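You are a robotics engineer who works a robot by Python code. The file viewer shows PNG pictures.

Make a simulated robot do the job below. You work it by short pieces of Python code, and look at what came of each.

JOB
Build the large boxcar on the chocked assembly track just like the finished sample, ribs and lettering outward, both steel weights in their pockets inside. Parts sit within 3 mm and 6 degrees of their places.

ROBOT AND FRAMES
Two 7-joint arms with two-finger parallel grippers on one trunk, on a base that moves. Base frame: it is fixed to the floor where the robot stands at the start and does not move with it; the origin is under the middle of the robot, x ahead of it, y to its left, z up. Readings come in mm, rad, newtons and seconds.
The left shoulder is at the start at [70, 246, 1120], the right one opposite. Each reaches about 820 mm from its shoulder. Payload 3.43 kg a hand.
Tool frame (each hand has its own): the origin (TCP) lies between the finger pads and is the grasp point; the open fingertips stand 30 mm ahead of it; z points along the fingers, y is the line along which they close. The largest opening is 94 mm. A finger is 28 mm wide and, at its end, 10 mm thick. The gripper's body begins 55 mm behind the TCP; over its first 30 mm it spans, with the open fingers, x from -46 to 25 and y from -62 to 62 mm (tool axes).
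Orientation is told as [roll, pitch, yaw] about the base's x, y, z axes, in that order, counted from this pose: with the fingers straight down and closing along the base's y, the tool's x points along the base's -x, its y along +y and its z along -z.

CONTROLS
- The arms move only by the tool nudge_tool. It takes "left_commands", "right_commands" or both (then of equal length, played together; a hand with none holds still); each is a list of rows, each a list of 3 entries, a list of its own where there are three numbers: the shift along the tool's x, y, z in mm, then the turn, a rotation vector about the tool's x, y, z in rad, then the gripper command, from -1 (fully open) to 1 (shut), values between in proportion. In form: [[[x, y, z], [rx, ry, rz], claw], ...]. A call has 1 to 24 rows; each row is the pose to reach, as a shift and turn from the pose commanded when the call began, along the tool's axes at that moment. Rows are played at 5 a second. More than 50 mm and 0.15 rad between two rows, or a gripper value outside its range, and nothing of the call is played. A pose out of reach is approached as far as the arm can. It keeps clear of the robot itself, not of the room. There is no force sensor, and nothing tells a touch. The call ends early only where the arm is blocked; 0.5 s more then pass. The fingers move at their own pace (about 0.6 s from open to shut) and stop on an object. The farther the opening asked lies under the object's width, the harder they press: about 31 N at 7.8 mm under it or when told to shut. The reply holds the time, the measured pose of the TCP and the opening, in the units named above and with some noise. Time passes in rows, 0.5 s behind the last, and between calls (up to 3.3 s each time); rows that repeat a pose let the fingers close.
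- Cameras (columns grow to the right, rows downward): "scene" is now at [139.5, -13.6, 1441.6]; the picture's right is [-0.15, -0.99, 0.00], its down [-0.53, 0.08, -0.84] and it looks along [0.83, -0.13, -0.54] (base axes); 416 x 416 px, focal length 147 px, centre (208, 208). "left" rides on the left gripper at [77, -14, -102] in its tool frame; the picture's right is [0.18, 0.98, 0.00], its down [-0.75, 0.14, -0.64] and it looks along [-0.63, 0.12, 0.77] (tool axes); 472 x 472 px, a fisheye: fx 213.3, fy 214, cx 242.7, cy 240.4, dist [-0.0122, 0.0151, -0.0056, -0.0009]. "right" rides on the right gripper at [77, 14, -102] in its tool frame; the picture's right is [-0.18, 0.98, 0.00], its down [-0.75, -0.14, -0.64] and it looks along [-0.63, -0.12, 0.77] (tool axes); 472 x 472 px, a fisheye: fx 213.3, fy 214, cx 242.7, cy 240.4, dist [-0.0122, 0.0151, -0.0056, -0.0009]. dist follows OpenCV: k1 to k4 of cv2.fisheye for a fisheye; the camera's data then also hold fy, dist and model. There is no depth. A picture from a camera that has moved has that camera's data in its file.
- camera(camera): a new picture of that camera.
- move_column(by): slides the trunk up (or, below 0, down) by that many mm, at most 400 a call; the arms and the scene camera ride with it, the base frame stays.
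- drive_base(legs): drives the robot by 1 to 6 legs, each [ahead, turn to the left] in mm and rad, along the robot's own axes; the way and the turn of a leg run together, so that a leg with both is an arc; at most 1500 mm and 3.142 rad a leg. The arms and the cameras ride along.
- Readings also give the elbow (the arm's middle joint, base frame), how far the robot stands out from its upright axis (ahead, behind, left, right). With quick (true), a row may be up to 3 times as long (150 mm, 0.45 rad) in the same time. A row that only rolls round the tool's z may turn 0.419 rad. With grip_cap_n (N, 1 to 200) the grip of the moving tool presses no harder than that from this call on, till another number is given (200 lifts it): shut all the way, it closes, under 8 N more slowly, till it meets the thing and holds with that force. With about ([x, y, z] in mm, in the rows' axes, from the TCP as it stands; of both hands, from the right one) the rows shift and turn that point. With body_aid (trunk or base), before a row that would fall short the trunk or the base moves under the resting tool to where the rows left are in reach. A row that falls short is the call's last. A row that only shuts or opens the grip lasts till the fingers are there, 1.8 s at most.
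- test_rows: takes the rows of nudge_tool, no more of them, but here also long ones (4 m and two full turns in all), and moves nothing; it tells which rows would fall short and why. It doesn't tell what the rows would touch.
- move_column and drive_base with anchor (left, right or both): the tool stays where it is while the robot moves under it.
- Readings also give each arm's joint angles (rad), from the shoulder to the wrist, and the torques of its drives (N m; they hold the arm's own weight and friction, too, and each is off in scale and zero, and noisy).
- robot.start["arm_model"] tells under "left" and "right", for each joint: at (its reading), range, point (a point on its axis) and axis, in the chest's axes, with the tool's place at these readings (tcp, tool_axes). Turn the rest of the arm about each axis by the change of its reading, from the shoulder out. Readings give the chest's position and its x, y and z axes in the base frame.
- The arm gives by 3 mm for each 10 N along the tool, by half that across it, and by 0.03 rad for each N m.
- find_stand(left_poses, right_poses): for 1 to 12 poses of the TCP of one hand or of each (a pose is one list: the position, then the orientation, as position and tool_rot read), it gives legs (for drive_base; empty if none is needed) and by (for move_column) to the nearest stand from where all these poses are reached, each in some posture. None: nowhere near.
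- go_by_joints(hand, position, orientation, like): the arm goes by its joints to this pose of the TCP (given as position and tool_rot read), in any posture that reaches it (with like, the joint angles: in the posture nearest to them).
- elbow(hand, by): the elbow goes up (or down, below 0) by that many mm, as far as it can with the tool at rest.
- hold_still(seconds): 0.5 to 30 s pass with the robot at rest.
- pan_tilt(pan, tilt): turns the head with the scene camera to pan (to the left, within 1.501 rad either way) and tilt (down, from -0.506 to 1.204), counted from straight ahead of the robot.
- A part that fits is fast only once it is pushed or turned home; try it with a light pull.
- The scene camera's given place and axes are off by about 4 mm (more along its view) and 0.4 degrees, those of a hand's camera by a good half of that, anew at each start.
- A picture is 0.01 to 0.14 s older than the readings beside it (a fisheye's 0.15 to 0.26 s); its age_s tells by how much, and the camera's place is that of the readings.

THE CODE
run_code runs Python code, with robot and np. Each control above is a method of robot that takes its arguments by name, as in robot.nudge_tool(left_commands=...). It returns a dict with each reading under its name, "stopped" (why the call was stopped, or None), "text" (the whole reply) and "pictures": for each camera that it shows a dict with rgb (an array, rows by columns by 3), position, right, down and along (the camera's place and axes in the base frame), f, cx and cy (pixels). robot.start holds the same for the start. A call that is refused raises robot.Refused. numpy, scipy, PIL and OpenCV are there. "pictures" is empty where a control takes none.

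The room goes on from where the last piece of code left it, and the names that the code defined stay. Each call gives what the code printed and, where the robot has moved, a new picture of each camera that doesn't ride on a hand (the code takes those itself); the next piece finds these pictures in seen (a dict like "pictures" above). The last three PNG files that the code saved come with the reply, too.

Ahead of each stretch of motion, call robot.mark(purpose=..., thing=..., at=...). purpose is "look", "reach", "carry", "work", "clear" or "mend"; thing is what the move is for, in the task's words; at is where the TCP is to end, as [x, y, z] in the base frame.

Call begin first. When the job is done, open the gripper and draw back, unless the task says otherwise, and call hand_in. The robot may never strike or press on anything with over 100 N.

Request:
begin()

```text
The code runs in /workdir/runs/start0.
t: 0.0
left_position: [540.3, 211.8, 1055.0]
left_tool_rot: [-0.001, 0.0, 0.0]
left_gripper_width: 94.1
left_joint angles: [2.508, 0.459, 0.579, 1.557, -0.267, -1.517, 0.974]
left_joint torques: [14.03, -1.77, 5.14, -5.36, 0.06, -0.06, -0.01]
left_elbow: [247.2, 361.0, 1321.5]
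right_position: [361.4, -220.9, 1096.2]
right_tool_rot: [0.002, -0.003, 0.002]
right_gripper_width: 94.1
right_joint angles: [2.958, 0.904, 0.627, 2.208, -0.291, -1.749, 1.407]
right_joint torques: [6.43, -6.38, 4.34, -3.38, 0.09, -0.03, 0.02]
right_elbow: [130.9, -463.9, 1306.9]
trunk travel left (down, up): [-700.0, 140.0]
robot x, y, heading: [0.4, -1.7, -0.004]
stands out: [600.0, 272.0, 438.0, 541.0]
chest position: [-0.1, 0.1, 1119.5]
chest axes: [[1.0, 0.0, -0.0001], [0.0, 1.0, 0.0], [0.0001, 0.0, 1.0]]
head pan, tilt: [-0.15, 0.567]
at 0 s; pictures: scene
```

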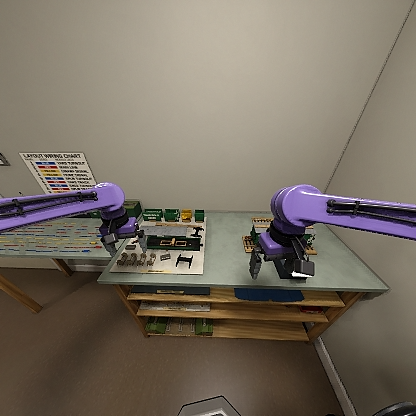

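```python
from PIL import Image
import cv2, json
print({k:v for k,v in robot.start.items() if k not in('pictures','text')})
def save(p,name,scale=2,crop=None):
    im=Image.fromarray(p['rgb'])
    if crop: im=im.crop(crop)
    im=im.resize((int(im.width*scale),int(im.height*scale)),Image.LANCZOS); im.save(name)
P={}
for c in['scene','left','right']:
    r=robot.camera(camera=c); p=r['pictures'][c]; P[c]=p
    print(c,{k:v for k,v in p.items() if k!='rgb'})
    save(p,c+'.png',2.5 if c!='scene' else 3)
```

```text
{'stopped': None, 't': 0.0, 'left_position': [540.3, 211.8, 1055.0], 'left_tool_rot': [-0.001, 0.0, 0.0], 'left_gripper_width': 94.1, 'left_joint angles': [2.508, 0.459, 0.579, 1.557, -0.267, -1.517, 0.974], 'left_joint torques': [14.03, -1.77, 5.14, -5.36, 0.06, -0.06, -0.01], 'left_elbow': [247.2, 361.0, 1321.5], 'right_position': [361.4, -220.9, 1096.2], 'right_tool_rot': [0.002, -0.003, 0.002], 'right_gripper_width': 94.1, 'right_joint angles': [2.958, 0.904, 0.627, 2.208, -0.291, -1.749, 1.407], 'right_joint torques': [6.43, -6.38, 4.34, -3.38, 0.09, -0.03, 0.02], 'right_elbow': [130.9, -463.9, 1306.9], 'trunk travel left (down, up)': [-700.0, 140.0], 'robot x, y, heading': [0.4, -1.7, -0.004], 'stands out': [600.0, 272.0, 438.0, 541.0], 'chest position': [-0.1, 0.1, 1119.5], 'chest axes': [[1.0, 0.0, -0.0001], [0.0, 1.0, 0.0], [0.0001, 0.0, 1.0]], 'head pan, tilt': [-0.15, 0.567], 'arm_model': {'left': {'at': [2.50734, 0.45972, 0.57858, 1.55701, -0.26721, -1.51652, 0.9732], 'range': [[-1.15192, 2.96706], [-0.40143, 2.56563], [-2.56563, 2.56563], [0.03491, 2.51327], [-2.86234, 2.86234], [-2.86234, 2.86234], [-3.00197, 3.00197]], 'point': [[69.9, 177.1, 0.1], [69.9, 246.3, 0.1], [116.0, 284.8, 62.8], [247.9, 360.2, 200.2], [351.6, 321.8, 190.6], [539.4, 211.7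, 124.6], [539.4, 211.7, 69.6]], 'axis': [[0.0, -1.0, 0.0], [-0.8056, 0.0, 0.5924], [-0.5309, -0.4437, -0.722], [0.2205, 0.7503, -0.6232], [-0.8255, 0.4839, 0.2905], [-0.7159, -0.4876, 0.4998], [-0.0005, -0.0001, 1.0]], 'slides': [False, False, False, False, False, False, False], 'tcp': [539.5, 211.8, -65.4], 'tool_axes': [[-1.0, -0.0004, -0.0005], [-0.0004, 1.0, 0.0001], [0.0005, 0.0001, -1.0]]}, 'right': {'at': [2.95781, 0.9046, 0.62692, 2.20697, -0.29147, -1.74899, 1.40708], 'range': [[-1.15192, 2.96706], [-0.40143, 2.56563], [-2.56563, 2.56563], [0.03491, 2.51327], [-2.86234, 2.86234], [-2.86234, 2.86234], [-3.00197, 3.00197]], 'point': [[69.9, -177.0, 0.1], [69.9, -246.2, 0.1], [79.7, -314.5, 52.9], [128.7, -463.1, 185.1], [215.5, -394.3, 192.6], [361.3, -221.7, 166.4], [361.4, -221.6, 111.4]], 'axis': [[0.0, -1.0, 0.0], [0.9832, 0.0, -0.1827], [0.1129, -0.7861, 0.6077], [-0.4606, 0.5005, 0.7331], [0.6411, 0.7588, -0.1153], [0.8554, -0.1394, -0.4988], [0.0018, 0.0011, -1.0]], 'slides': [False, False, False, False, False, False, False], 'tcp': [361.6, -221.5, -23.6], 'tool_axes': [[-1.0, -0.0014, -0.0018], [-0.0014, 1.0, 0.0011], [0.0018, 0.0011, -1.0]]}}}
scene {'position': array([ 139.5,  -13.6, 1441.6]), 'right': array([-0.1496, -0.9887,  0.    ]), 'down': array([-0.532 ,  0.0805, -0.8429]), 'along': array([ 0.8334, -0.1261, -0.538 ]), 'f': 147.1, 'cx': 208.0, 'cy': 208.0, 'age_s': 0.028}
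left {'position': array([ 463. ,  196.3, 1155.9]), 'right': array([-1.849e-01,  9.827e-01, -1.000e-04]), 'down': array([0.7531, 0.1417, 0.6425]), 'along': array([ 0.6314,  0.1188, -0.7663]), 'f': 213.3, 'cx': 242.7, 'cy': 240.4, 'fy': 214.0, 'dist': array([-0.0122,  0.0151, -0.0056, -0.0009]), 'model': 'fisheye', 'age_s': 0.216}
right {'position': array([ 285.2, -208. , 1198.2]), 'right': array([1.838e-01, 9.830e-01, 4.000e-04]), 'down': array([ 0.7536, -0.1412,  0.642 ]), 'along': array([ 0.6312, -0.1177, -0.7667]), 'f': 213.3, 'cx': 242.7, 'cy': 240.4, 'fy': 214.0, 'dist': array([-0.0122,  0.0151, -0.0056, -0.0009]), 'model': 'fisheye', 'age_s': 0.237}
at 0 s; pictures: scene.png, left.png, right.png
```

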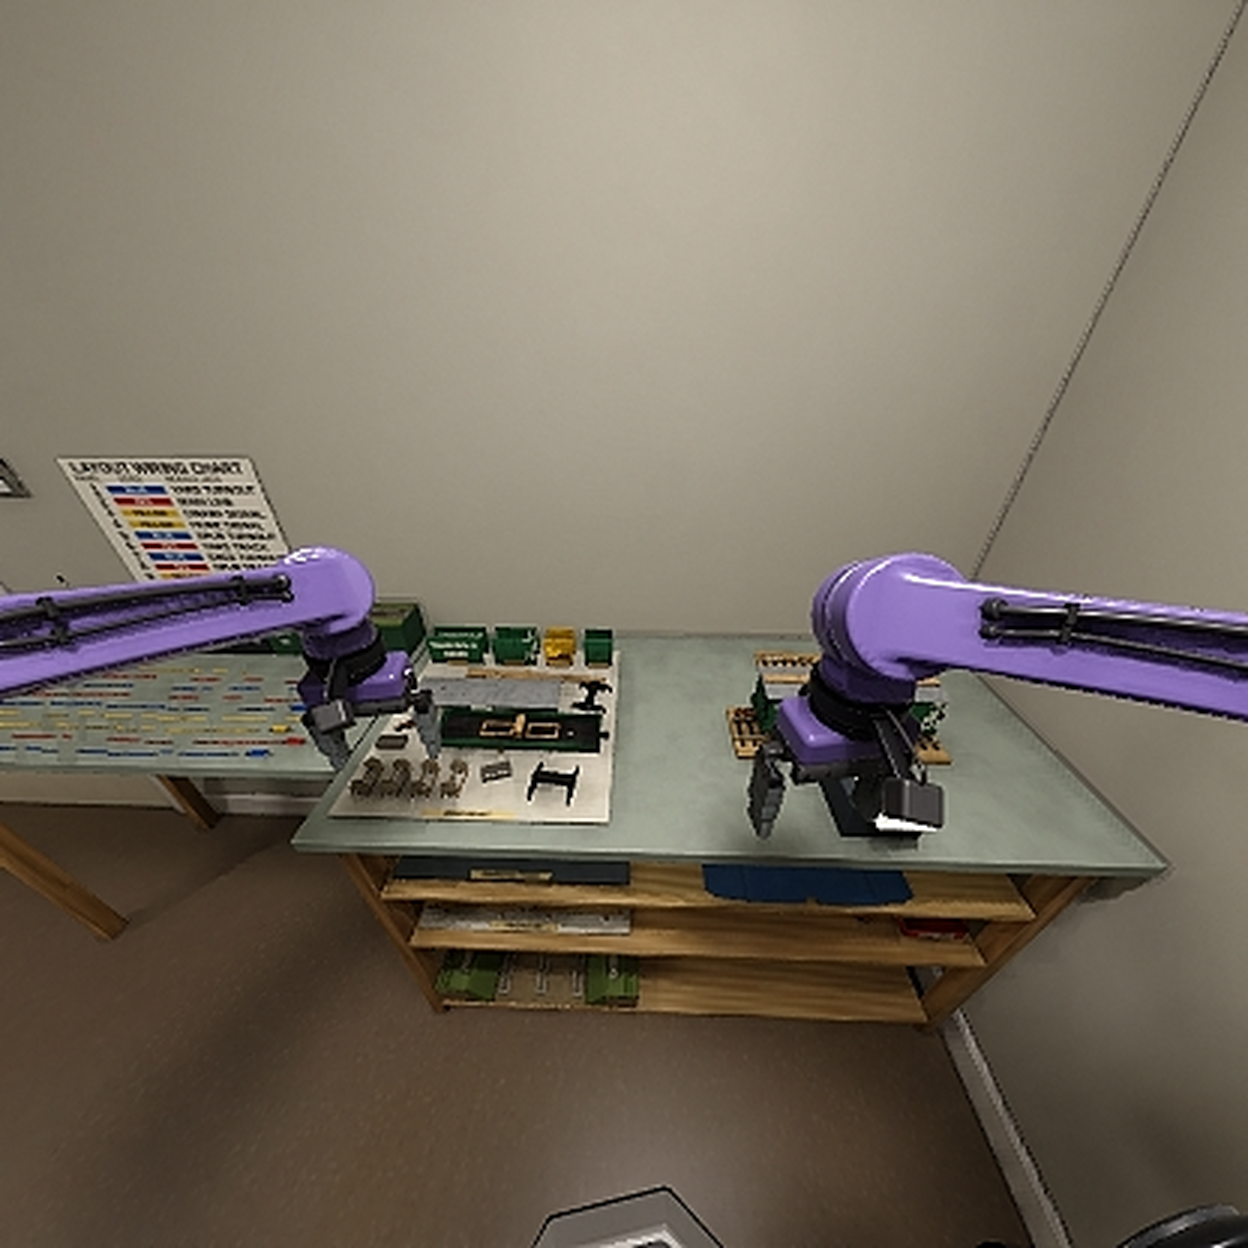

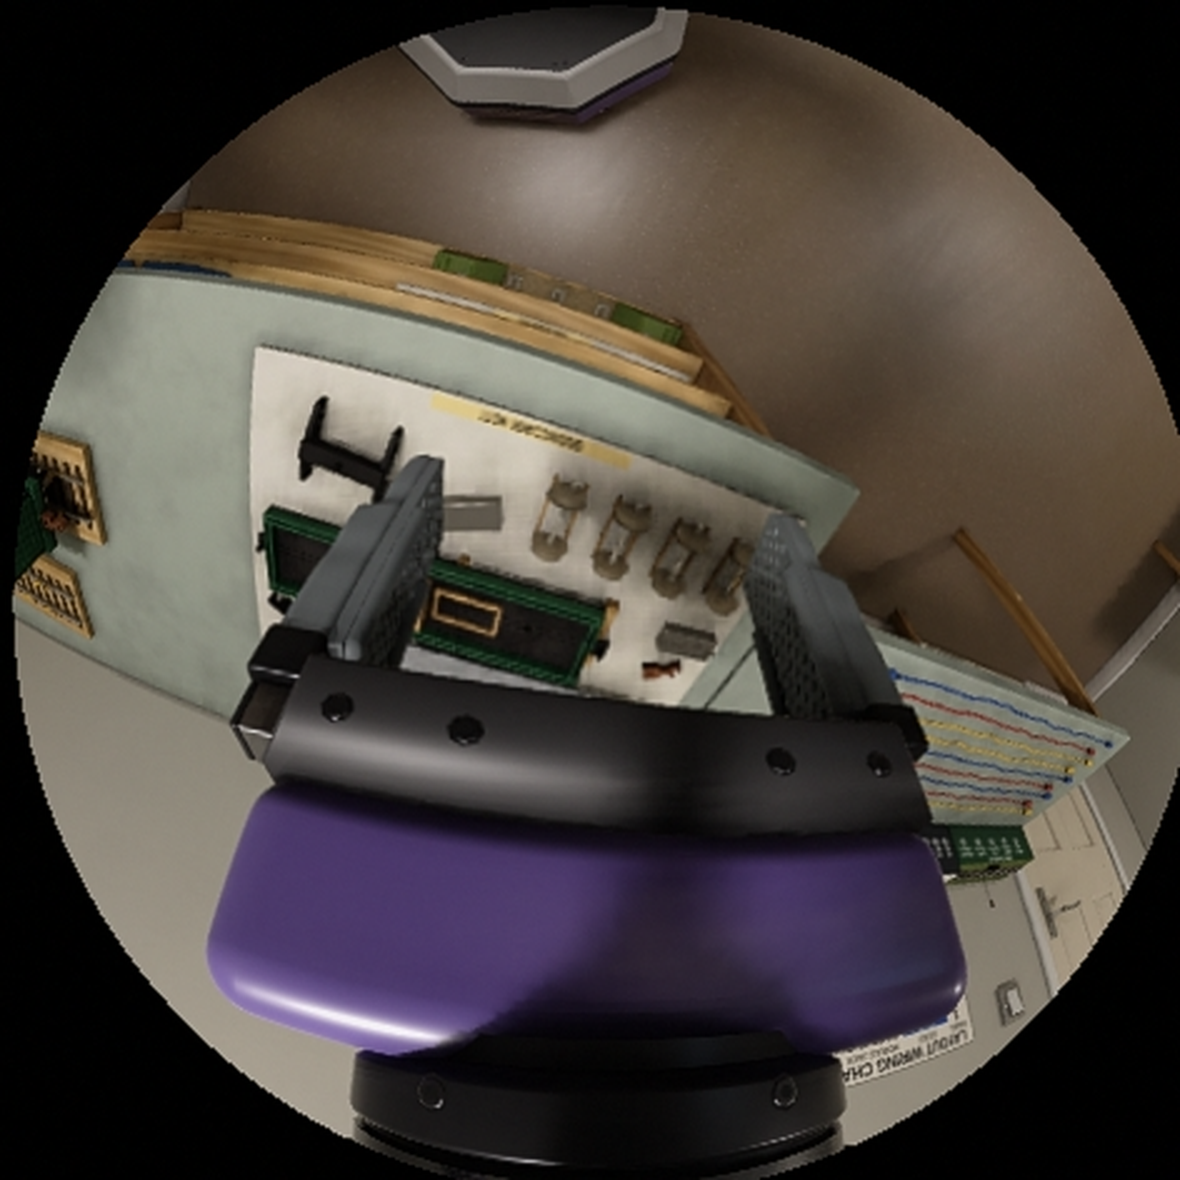

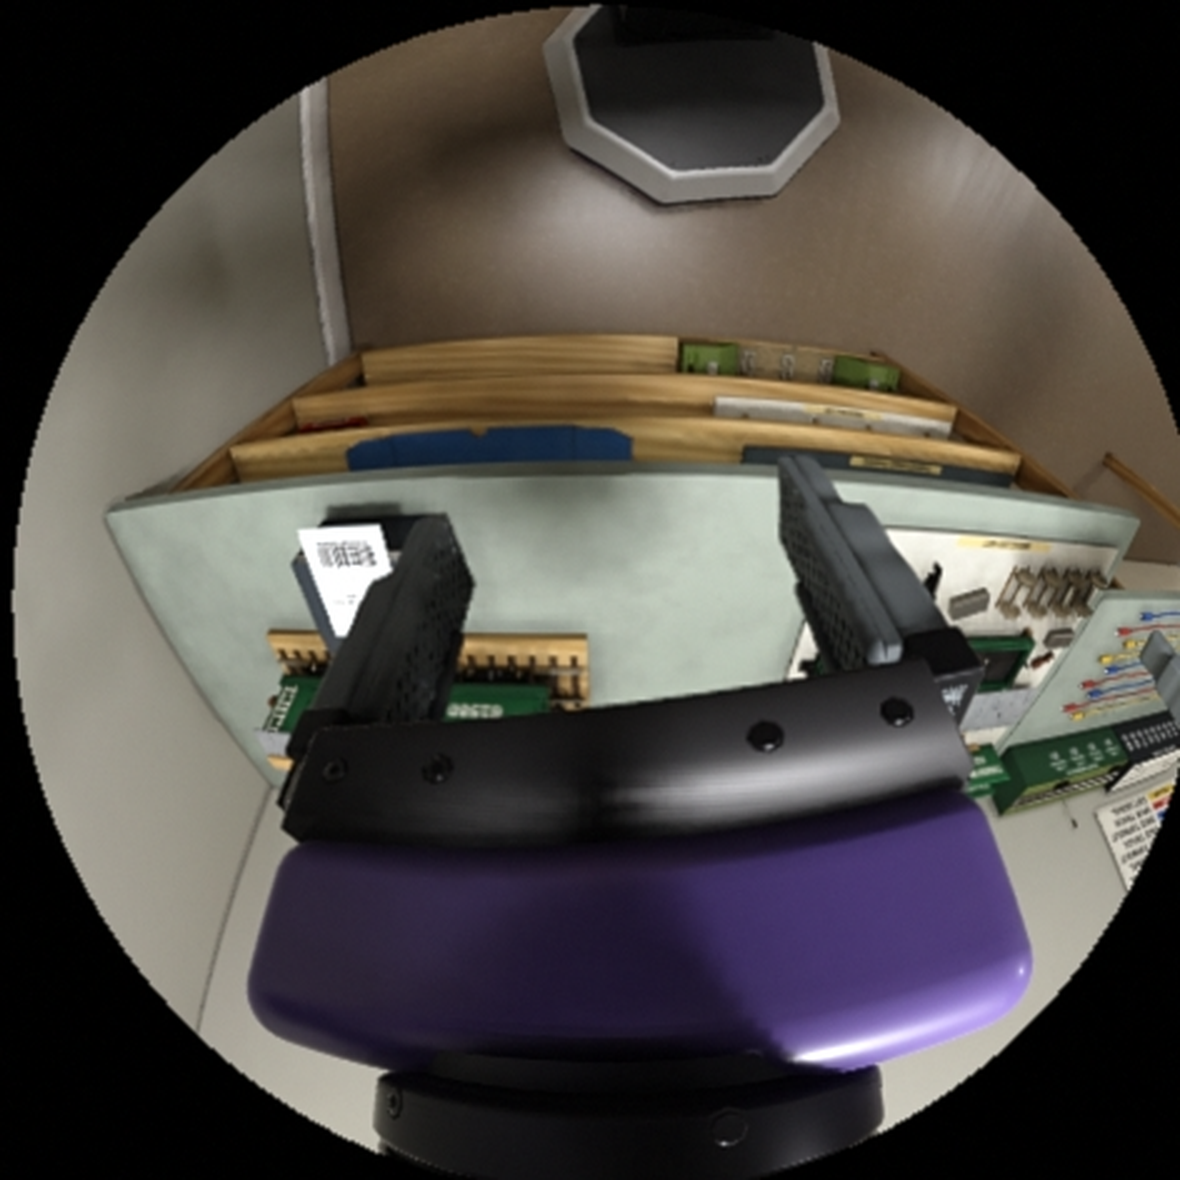

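```python
from scipy.spatial.transform import Rotation as Rot
def cam_R(p): return np.array([p['right'],p['down'],p['along']],float)
def proj(p,X):
    X=np.atleast_2d(np.asarray(X,float)); c=(X-p['position'])@cam_R(p).T
    if p.get('model')=='fisheye':
        r=np.hypot(c[:,0],c[:,1]); th=np.arctan2(r,c[:,2]); k=p['dist']
        td=th*(1+k[0]*th**2+k[1]*th**4+k[2]*th**6+k[3]*th**8)
        s=td/np.maximum(r,1e-9)
        return np.c_[p['cx']+p['f']*c[:,0]*s,p['cy']+p['fy']*c[:,1]*s]
    return np.c_[p['cx']+p['f']*c[:,0]/c[:,2],p['cy']+p['f']*c[:,1]/c[:,2]]
def ray(p,u,v):
    x=(u-p['cx'])/p['f']; y=(v-p['cy'])/p.get('fy',p['f'])
    if p.get('model')=='fisheye':
        td=np.hypot(x,y); th=td; k=p['dist']
        for _ in range(20): th=td/(1+k[0]*th**2+k[1]*th**4+k[2]*th**6+k[3]*th**8)
        d=np.array([x/td*np.sin(th),y/td*np.sin(th),np.cos(th)])
    else: d=np.array([x,y,1.]); d/=np.linalg.norm(d)
    return cam_R(p).T@d
def onz(p,u,v,z):
    d=ray(p,u,v); t=(z-p['position'][2])/d[2]; return p['position']+t*d
def tri(obs):
    A=np.zeros((3,3));b=np.zeros(3)
    for p,u,v in obs:
        d=ray(p,u,v); M=np.eye(3)-np.outer(d,d); A+=M; b+=M@p['position']
    X=np.linalg.solve(A,b)
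    return X,[np.round(proj(p,X)[0]-[u,v],1) for p,u,v in obs]
save(P['scene'],'a.png',8,(105,195,225,290))
save(P['scene'],'b.png',8,(230,200,350,295))
save(P['left'],'c.png',5,(80,120,320,300))
```

```text
at 0 s; pictures: a.png, b.png, c.png
```

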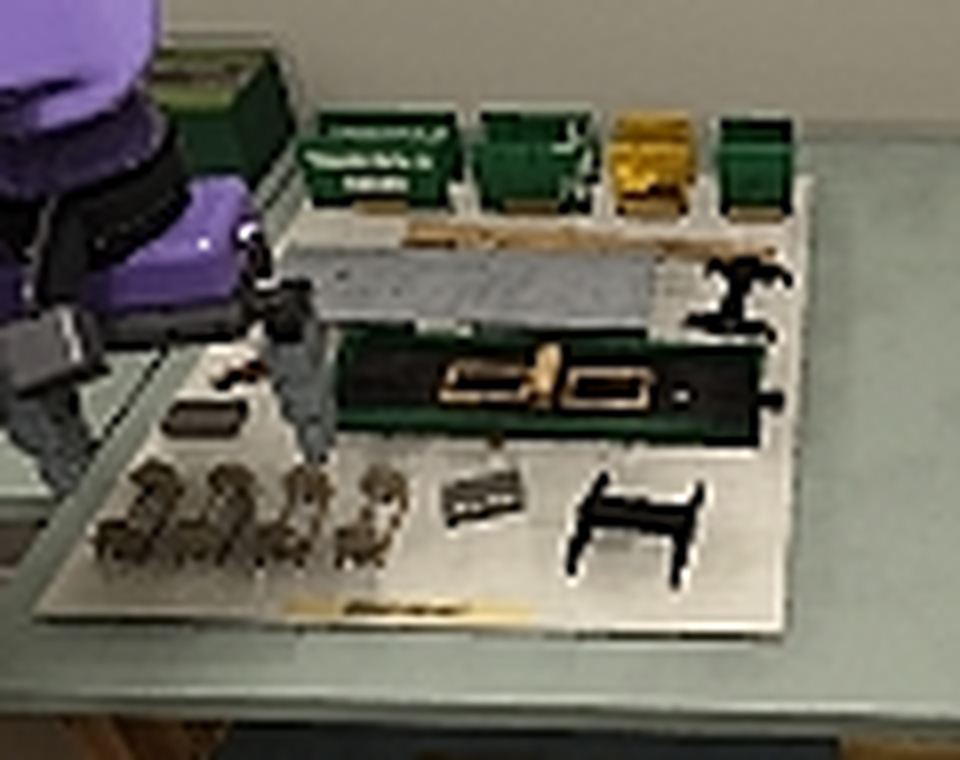

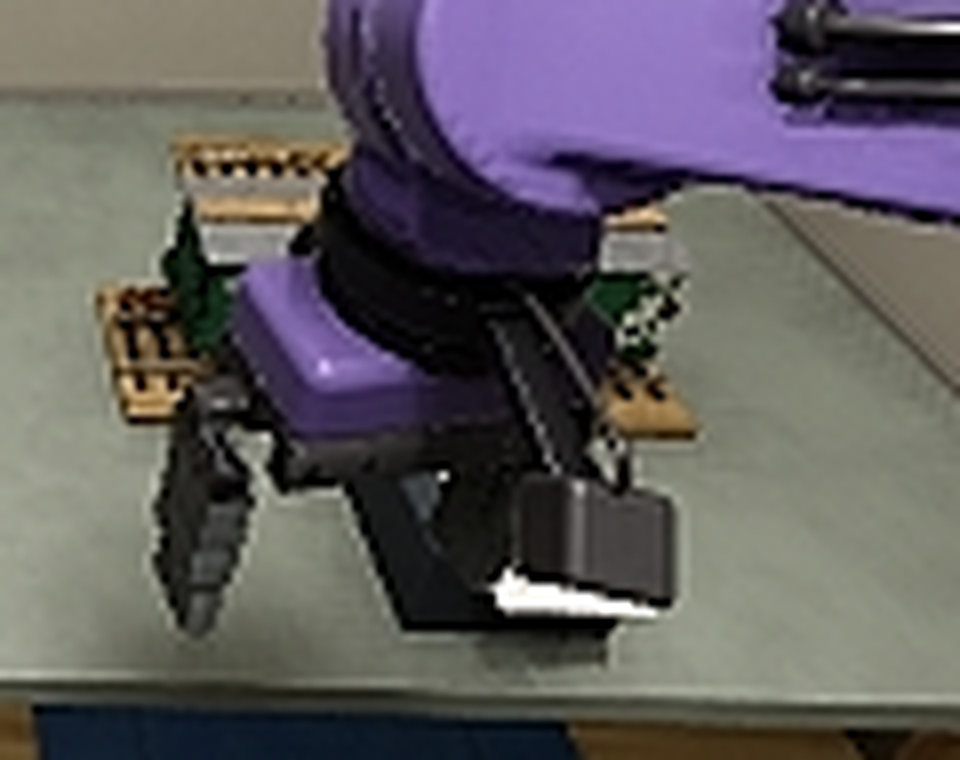

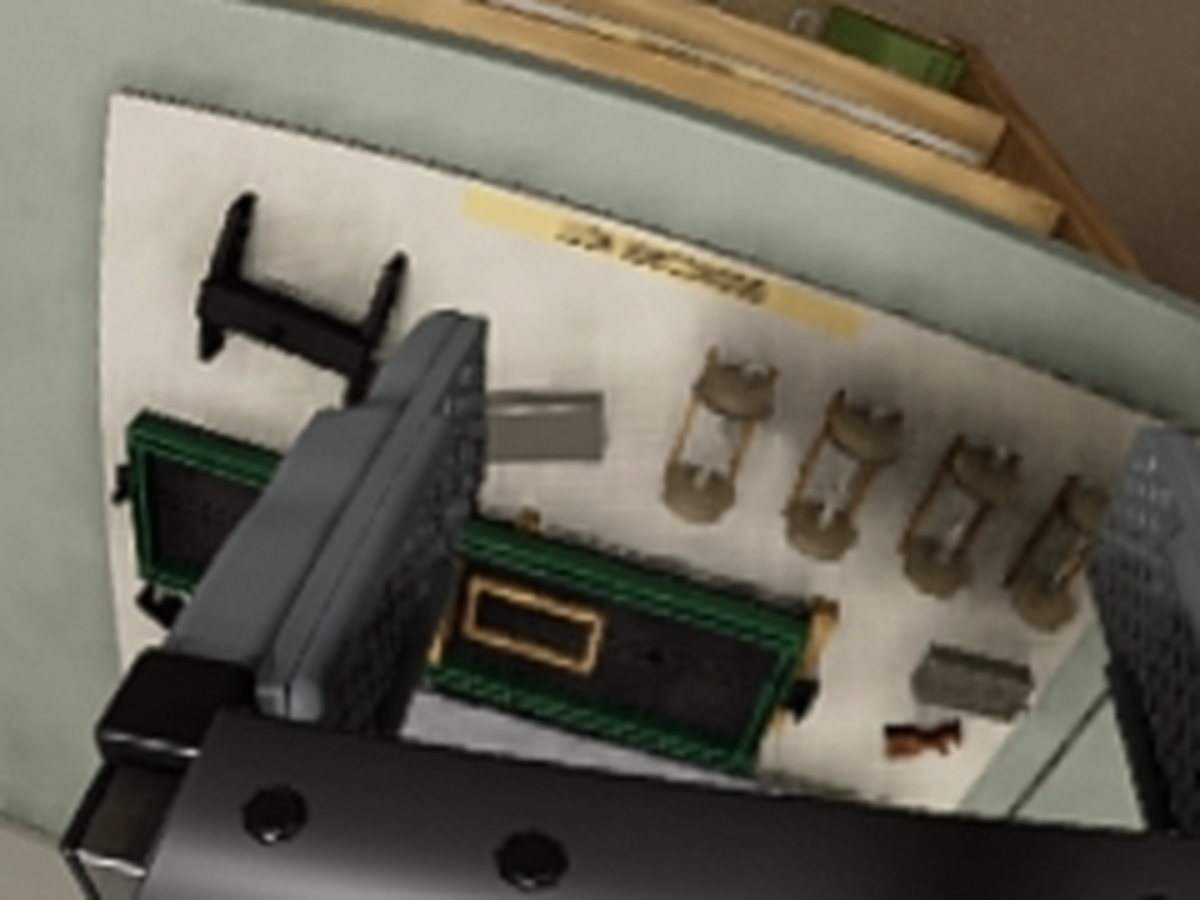

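```python
S,L,R_=P['scene'],P['left'],P['right']
print(tri([(S,202.9,274),(L,102.4,139)]))
print(tri([(S,293/3,845/3),(L,858/2.5,490/2.5),(R_,1138/2.5,517/2.5)]))
print(tri([(S,1170/3,866/3),(R_,107/2.5,514/2.5)]))
print(tri([(S,230+125/8,200+420/8),(L,104/2.5,0+438/2.5),(R_,588/2.5,636/2.5)]))
print(tri([(S,230+125/8,200+420/8),(R_,588/2.5,636/2.5)]))
save(P['right'],'a.png',6,(90,190,250,320))
save(P['left'],'b.png',8,(0,150,80,280))
```

```text
(array([561.92258988, -52.94347802, 798.08491864]), [array([ 0. , -0.2]), array([ 0.2, -0.5])])
(array([604.51288556, 432.96794039, 792.30737533]), [array([-0.1, -1.1]), array([ 0.2, -1.4]), array([-0.4, -0.5])])
(array([ 376.78008113, -885.6637071 ,  770.31279738]), [array([-0.2,  0.6]), array([-0.4,  0.8])])
(array([ 663.60817726, -301.76190837,  781.81115837]), [array([-0.9,  0.6]), array([-2. ,  3.3]), array([-1. , -2.3])])
(array([ 636.9770703 , -292.03224677,  819.82366536]), [array([ 0.1, -0. ]), array([ 0.1, -0.1])])
at 0 s; pictures: a.png, b.png
```

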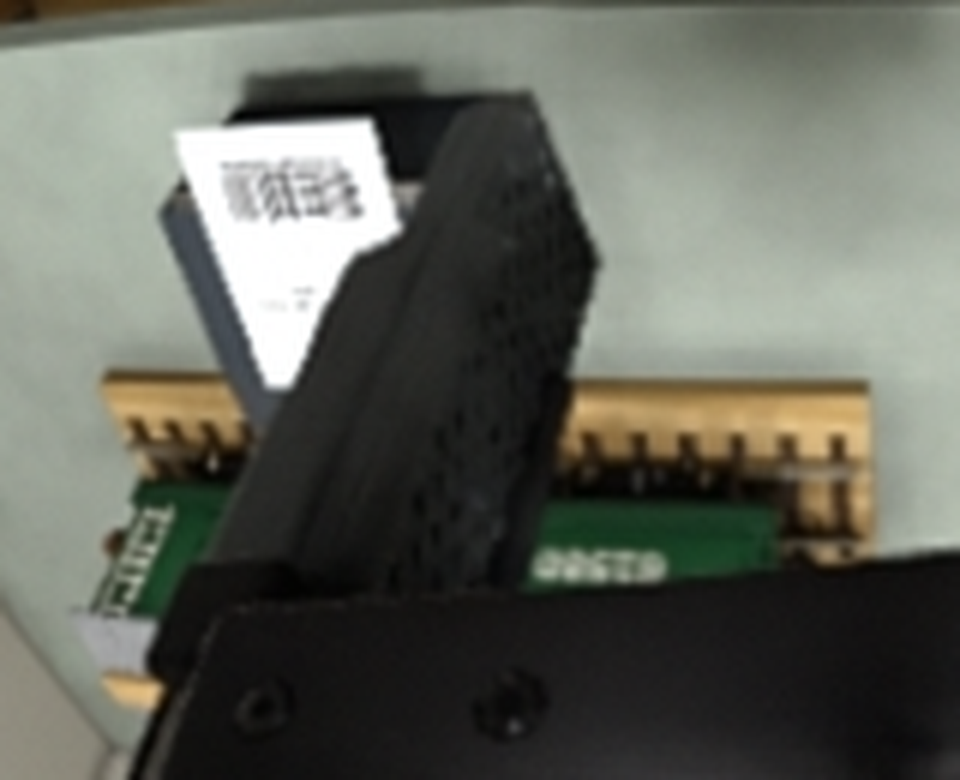

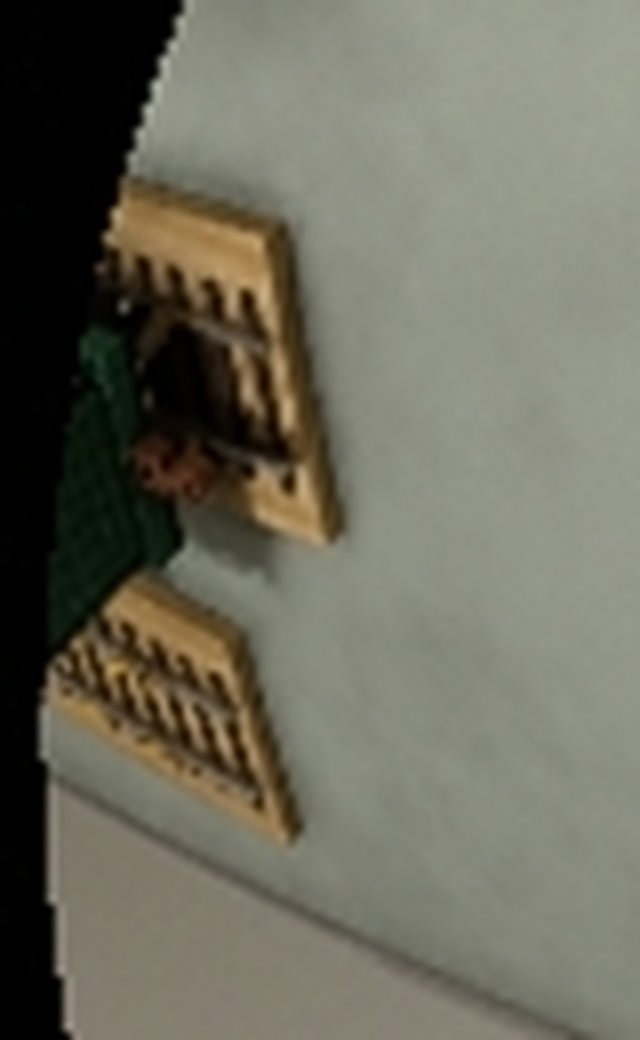

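```python
from PIL import ImageDraw
TH=-0.172
def Rz(a): return np.array([[np.cos(a),-np.sin(a),0],[np.sin(a),np.cos(a),0],[0,0,1.]])
def B2W(b): return np.asarray(b,float)@Rz(TH).T
def W2B(w): return np.asarray(w,float)@Rz(TH)
def ortho(p,z,ur,vr,s=2,name=None,grid=50):
    # picture: up=+u (far), left=+v
    W=int((vr[1]-vr[0])*s);H=int((ur[1]-ur[0])*s)
    vv,uu=np.meshgrid(vr[1]-(np.arange(W)+.5)/s,ur[1]-(np.arange(H)+.5)/s)
    X=B2W(np.c_[uu.ravel(),vv.ravel(),np.full(uu.size,z)])
    q=(proj(p,X)-.5).astype(np.float32).reshape(H,W,2)
    im=cv2.remap(p['rgb'],q[...,0],q[...,1],cv2.INTER_CUBIC)
    I=Image.fromarray(im)
    if grid:
        d=ImageDraw.Draw(I)
        for u in np.arange(np.ceil(ur[0]/grid)*grid,ur[1],grid):
            y=(ur[1]-u)*s; d.text((2,y-5),str(int(u)),fill=(255,0,0))
            for v in np.arange(np.ceil(vr[0]/grid)*grid,vr[1],grid):
                x=(vr[1]-v)*s; d.line((x-3,y,x+3,y),fill=(255,0,0)); d.line((x,y-3,x,y+3),fill=(255,0,0))
        for v in np.arange(np.ceil(vr[0]/grid)*grid,vr[1],grid):
            d.text(((vr[1]-v)*s-8,2),str(int(v)),fill=(255,0,0))
    if name: I.save(name)
    return I
ortho(S,797,(450,1250),(-850,650),1,'a.png',100)
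ortho(L,797,(450,1250),(-450,650),1.3,'b.png',100)
```

```text
at 0 s; pictures: a.png, b.png
```

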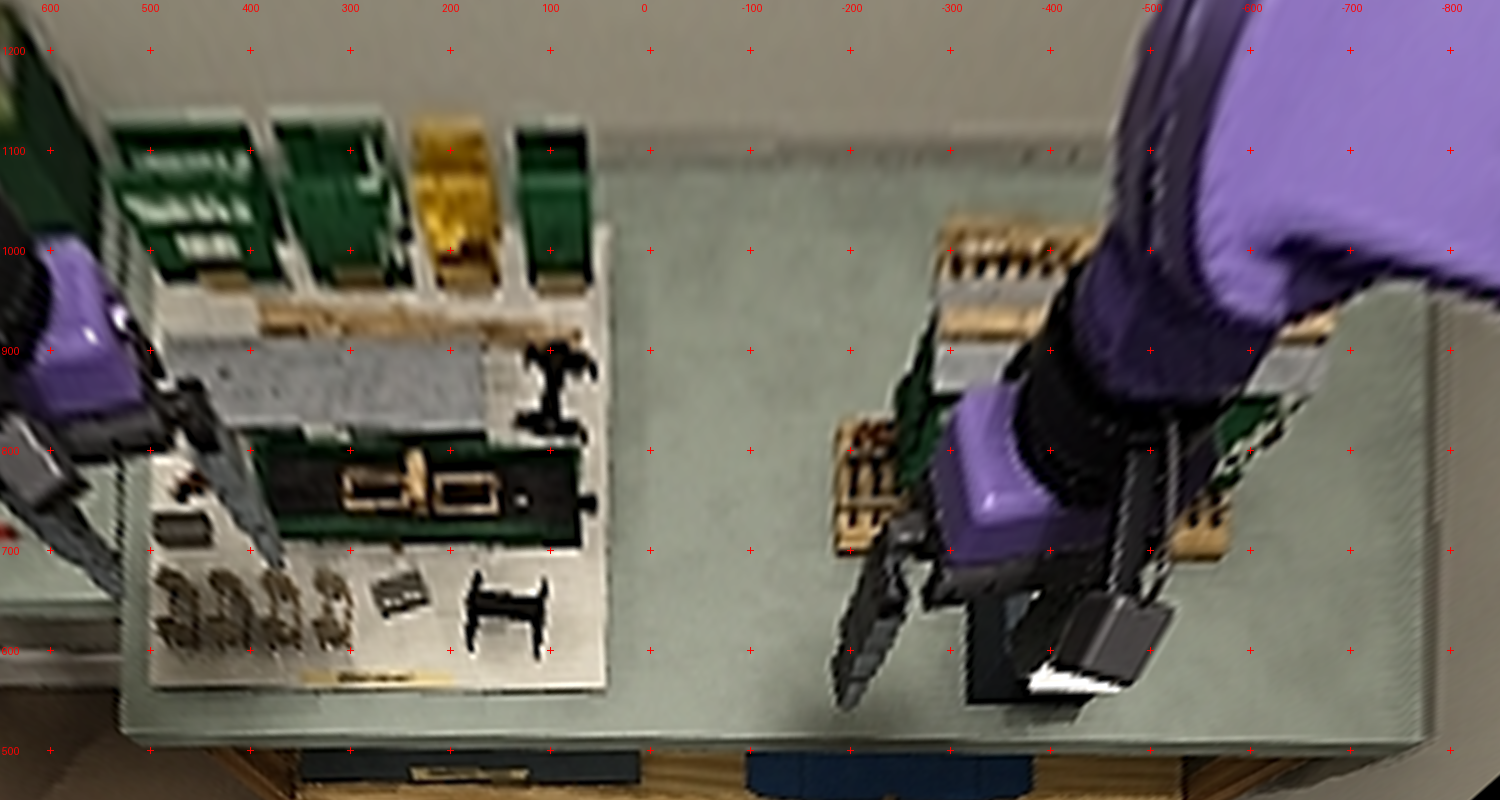

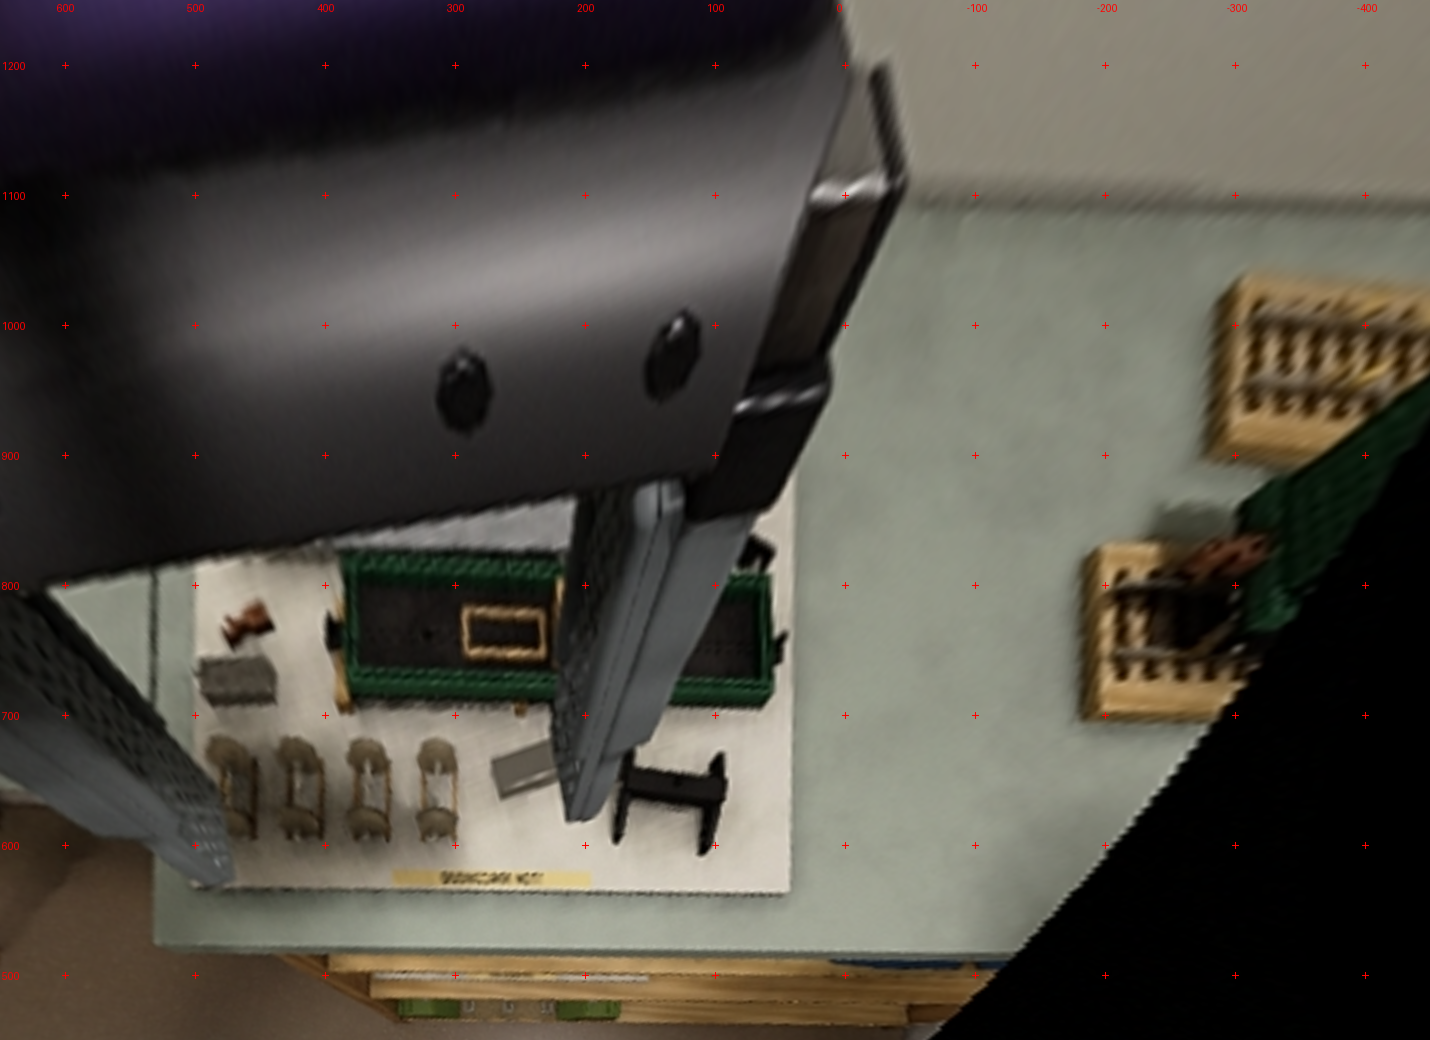

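```python
def T(obs):
    X,r=tri(obs); return np.round(W2B(X),1),[list(x) for x in r]
print('leg right foot',T([(S,922/3,1028/3),(R_,362/2.5,352/2.5)]))
print('leg left foot',T([(S,443/3,1008/3),(R_,878/2.5,353/2.5),(L,685/2.5,320/2.5)]))
print('shelf top R',T([(S,1033/3,918/3),(R_,230/2.5,448/2.5)]))
print('shelf top L',T([(S,383/3,897/3),(R_,1020/2.5,456/2.5),(L,732/2.5,402/2.5)]))
print('base corner',tri([(R_,665/2.5,203/2.5),(L,468/2.5,112/2.5)]))
print('base corner',tri([(R_,780/2.5,196/2.5),(L,575/2.5,118/2.5)]))
print('base corner top',tri([(R_,668/2.5,175/2.5),(S,667/3,1188/3)]))
print('card',T([(S,230+495/8,200+610/8),(R_,90+372/6,190+120/6)]))
print('card',T([(S,230+650/8,200+618/8),(R_,90+175/6,190+130/6)]))
print('box',T([(S,230+403/8,200+628/8),(R_,90+530/6,190+92/6)]))
print(robot.find_stand(right_poses=[list(B2W([965,-470,860]))+[0,0,TH]]))
```

```text
leg right foot (array([ 552.8, -748.2,  -35.3]), [[np.float64(0.7), np.float64(-0.2)], [np.float64(0.8), np.float64(-0.3)]])
leg left foot (array([551.9, 490.2,   2.5]), [[np.float64(-0.9), np.float64(0.3)], [np.float64(-0.0), np.float64(-0.4)], [np.float64(-1.3), np.float64(0.3)]])
shelf top R (array([ 528.2, -692.4,  598.5]), [[np.float64(-0.1), np.float64(-0.3)], [np.float64(-0.0), np.float64(-0.4)]])
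shelf top L (array([549.6, 469. , 580.9]), [[np.float64(-0.6), np.float64(-1.0)], [np.float64(-0.4), np.float64(-1.0)], [np.float64(-0.7), np.float64(-0.6)]])
base corner (array([254.48780877, -91.71833008, 107.01630648]), [array([-0.2,  1. ]), array([ 0.6, -0.9])])
base corner (array([261.88466649, 109.99789514, 180.05861155]), [array([-0.5,  1.5]), array([ 1. , -1.4])])
base corner top (array([223.54244533, -99.90095153, 373.56817048]), [array([2.4, 1.7]), array([2. , 2.4])])
card (array([ 493. , -314.1,  901.9]), [[np.float64(0.1), np.float64(-0.3)], [np.float64(0.3), np.float64(-0.7)]])
card (array([ 514. , -413.7,  865. ]), [[np.float64(-0.3), np.float64(-0.3)], [np.float64(-0.4), np.float64(-0.5)]])
box (array([ 485.9, -265.4,  899.6]), [[np.float64(-0.3), np.float64(-0.8)], [np.float64(-0.3), np.float64(-1.7)]])
{'stopped': None, 'text': 'legs: [[0.0, -1.25], [474.3, 0.0], [0.0, 2.297]]\nby: 0.0', 'legs': [[0.0, -1.25], [474.3, 0.0], [0.0, 2.297]], 'by': 0.0, 'pictures': {}}
at 0 s; pictures: scene
```

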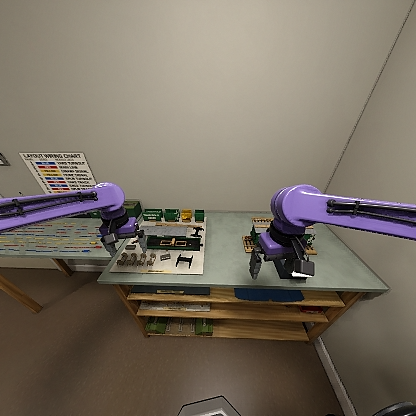

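```python
AM=robot.start['arm_model']
def fk(hand,q):
    m=AM[hand]; R=np.eye(3); t=np.zeros(3); pts=[];axs=[]
    for i in range(7):
        a=np.array(m['axis'][i]); a=a/np.linalg.norm(a); p=np.array(m['point'][i])
        pts.append(R@p+t); axs.append(R@a)
        Ri=Rot.from_rotvec(a*(q[i]-m['at'][i])).as_matrix()
        t=R@(p-Ri@p)+t; R=R@Ri
    return R@np.array(m['tcp'])+t, R@np.array(m['tool_axes']).T, np.array(pts),np.array(axs)
R0=np.diag([-1.,1,-1])
def rpy2R(r): return Rot.from_euler('xyz',r).as_matrix()@R0
def R2rpy(R): return Rot.from_matrix(R@R0.T).as_euler('xyz')
def ik(hand,p,R,q0,it=150):
    q=np.array(q0,float); rg=np.array(AM[hand]['range'])
    for _ in range(it):
        pp,RR,pts,axs=fk(hand,q)
        e=np.r_[(p-pp)/300,Rot.from_matrix(R@RR.T).as_rotvec()]
        if np.linalg.norm(e)<1e-4: break
        J=np.vstack([np.cross(axs,pp-pts).T/300,axs.T])
        dq=J.T@np.linalg.solve(J@J.T+1e-3*np.eye(6),e)
        n=np.abs(dq).max()
        if n>.2: dq*=.2/n
        q=np.clip(q+dq,rg[:,0]+.03,rg[:,1]-.03)
    return q,np.linalg.norm(e[:3])*300,np.linalg.norm(e[3:])
q=np.array(robot.start['right_joint angles'])
print(fk('right',q)[:3])
q2=q.copy(); q2[3]=0.05
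pts=fk('right',q2)[2]; print(np.linalg.norm(pts[5]-pts[1]))
for e in [0.05,.3,.5,.8,1.,1.5,2.,2.5]:
    q2[3]=e; pts=fk('right',q2)[2]; print(e,np.linalg.norm(pts[5]-pts[1]))
print([m for m in dir(robot) if not m.startswith('_')])
```

```text
(array([ 361.24397868, -221.3355663 ,  -23.77538651]), array([[-9.99999158e-01, -2.34317263e-03,  1.17845473e-03],
       [-2.34475520e-03,  9.99998783e-01,  3.38452350e-04],
       [-1.17770559e-03,  3.38210117e-04, -1.00000147e+00]]), array([[ 6.99000000e+01, -1.77000000e+02,  1.00000000e-01],
       [ 6.99000000e+01, -2.46200000e+02,  1.00000000e-01],
       [ 7.96974452e+01, -3.14467767e+02,  5.29421433e+01],
       [ 1.28687504e+02, -4.62983195e+02,  1.85240827e+02],
       [ 2.15426605e+02, -3.94096105e+02,  1.92645366e+02],
       [ 3.61062061e+02, -2.21390833e+02,  1.66224860e+02],
       [ 3.61127841e+02, -2.21332717e+02,  1.11224749e+02]]))
625.2937091921275
0.05 625.2937091921275
0.3 625.8911206034381
0.5 619.3682711894872
0.8 598.0803279191123
1.0 576.4296214308614
1.5 497.91298895304965
2.0 388.8553805899541
2.5 256.5585548596285
['Refused', 'start']
at 0 s; pictures: none, as the robot has not moved
```

```python
import pickle
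np.set_printoptions(precision=2,suppress=True,linewidth=160)
PIC={'S0':S,'L0':L,'R0':R_}
ST={}
def upd(r):
    ST.update({k:v for k,v in r.items() if k not in('pictures','text')}); return r
def snap(name,cam='right',n=1):
    r=robot.camera(camera=cam); p=dict(r['pictures'][cam])
    if n>1:
        acc=p['rgb'].astype(float); ks=['position','right','down','along']; A={k:[p[k]] for k in ks}
        for _ in range(n-1):
            p2=robot.camera(camera=cam)['pictures'][cam]; acc+=p2['rgb']
            for k in ks: A[k].append(p2[k])
        p['rgb']=np.clip(acc/n+.5,0,255).astype(np.uint8); p['spread']=np.std(A['position'],0)
        for k in ks: p[k]=np.mean(A[k],0)
    PIC[name]=p; return p
robot.mark(purpose='look',thing='finished sample and assembly track',at=[584,-221,1096])
r=upd(robot.drive_base(legs=[[220,0]])); print(r['text'])
for c,n in(('left','L1'),('right','R1'),('scene','S1')):
    p=snap(n,c,3); print(p['spread']); save(p,n+'.png',2.5)
print({k:v for k,v in robot.camera(camera='right').items() if k!='pictures'})
```

```text
t: 2.1
left_position: [760.9, 213.5, 1053.1]
left_tool_rot: [0.001, 0.002, 0.005]
left_gripper_width: 94.1
left_joint angles: [2.508, 0.459, 0.578, 1.557, -0.267, -1.517, 0.974]
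left_joint torques: [13.86, -2.05, 5.43, -5.56, 0.14, -0.13, 0.02]
left_elbow: [468.1, 362.5, 1319.4]
right_position: [583.6, -218.9, 1095.5]
right_tool_rot: [0.003, -0.001, 0.005]
right_gripper_width: 94.1
right_joint angles: [2.958, 0.904, 0.627, 2.208, -0.291, -1.749, 1.407]
right_joint torques: [6.42, -6.53, 4.58, -3.46, 0.18, -0.1, 0.0]
right_elbow: [351.0, -461.0, 1303.4]
trunk travel left (down, up): [-700.0, 140.0]
robot x, y, heading: [216.5, 0.7, 0.004]
stands out: [601.0, 272.0, 438.0, 541.0]
chest position: [220.8, 0.3, 1120.2]
chest axes: [[1.0, 0.0041, -0.0015], [-0.0041, 1.0, 0.0], [0.0015, 0.0, 1.0]]
head pan, tilt: [-0.15, 0.567]
[0. 0. 0.]
[0. 0. 0.]
[0. 0. 0.]
{'stopped': None, 'text': 'taken', 'taken': ''}
at 2 s; pictures: scene, L1.png, R1.png, S1.png
```

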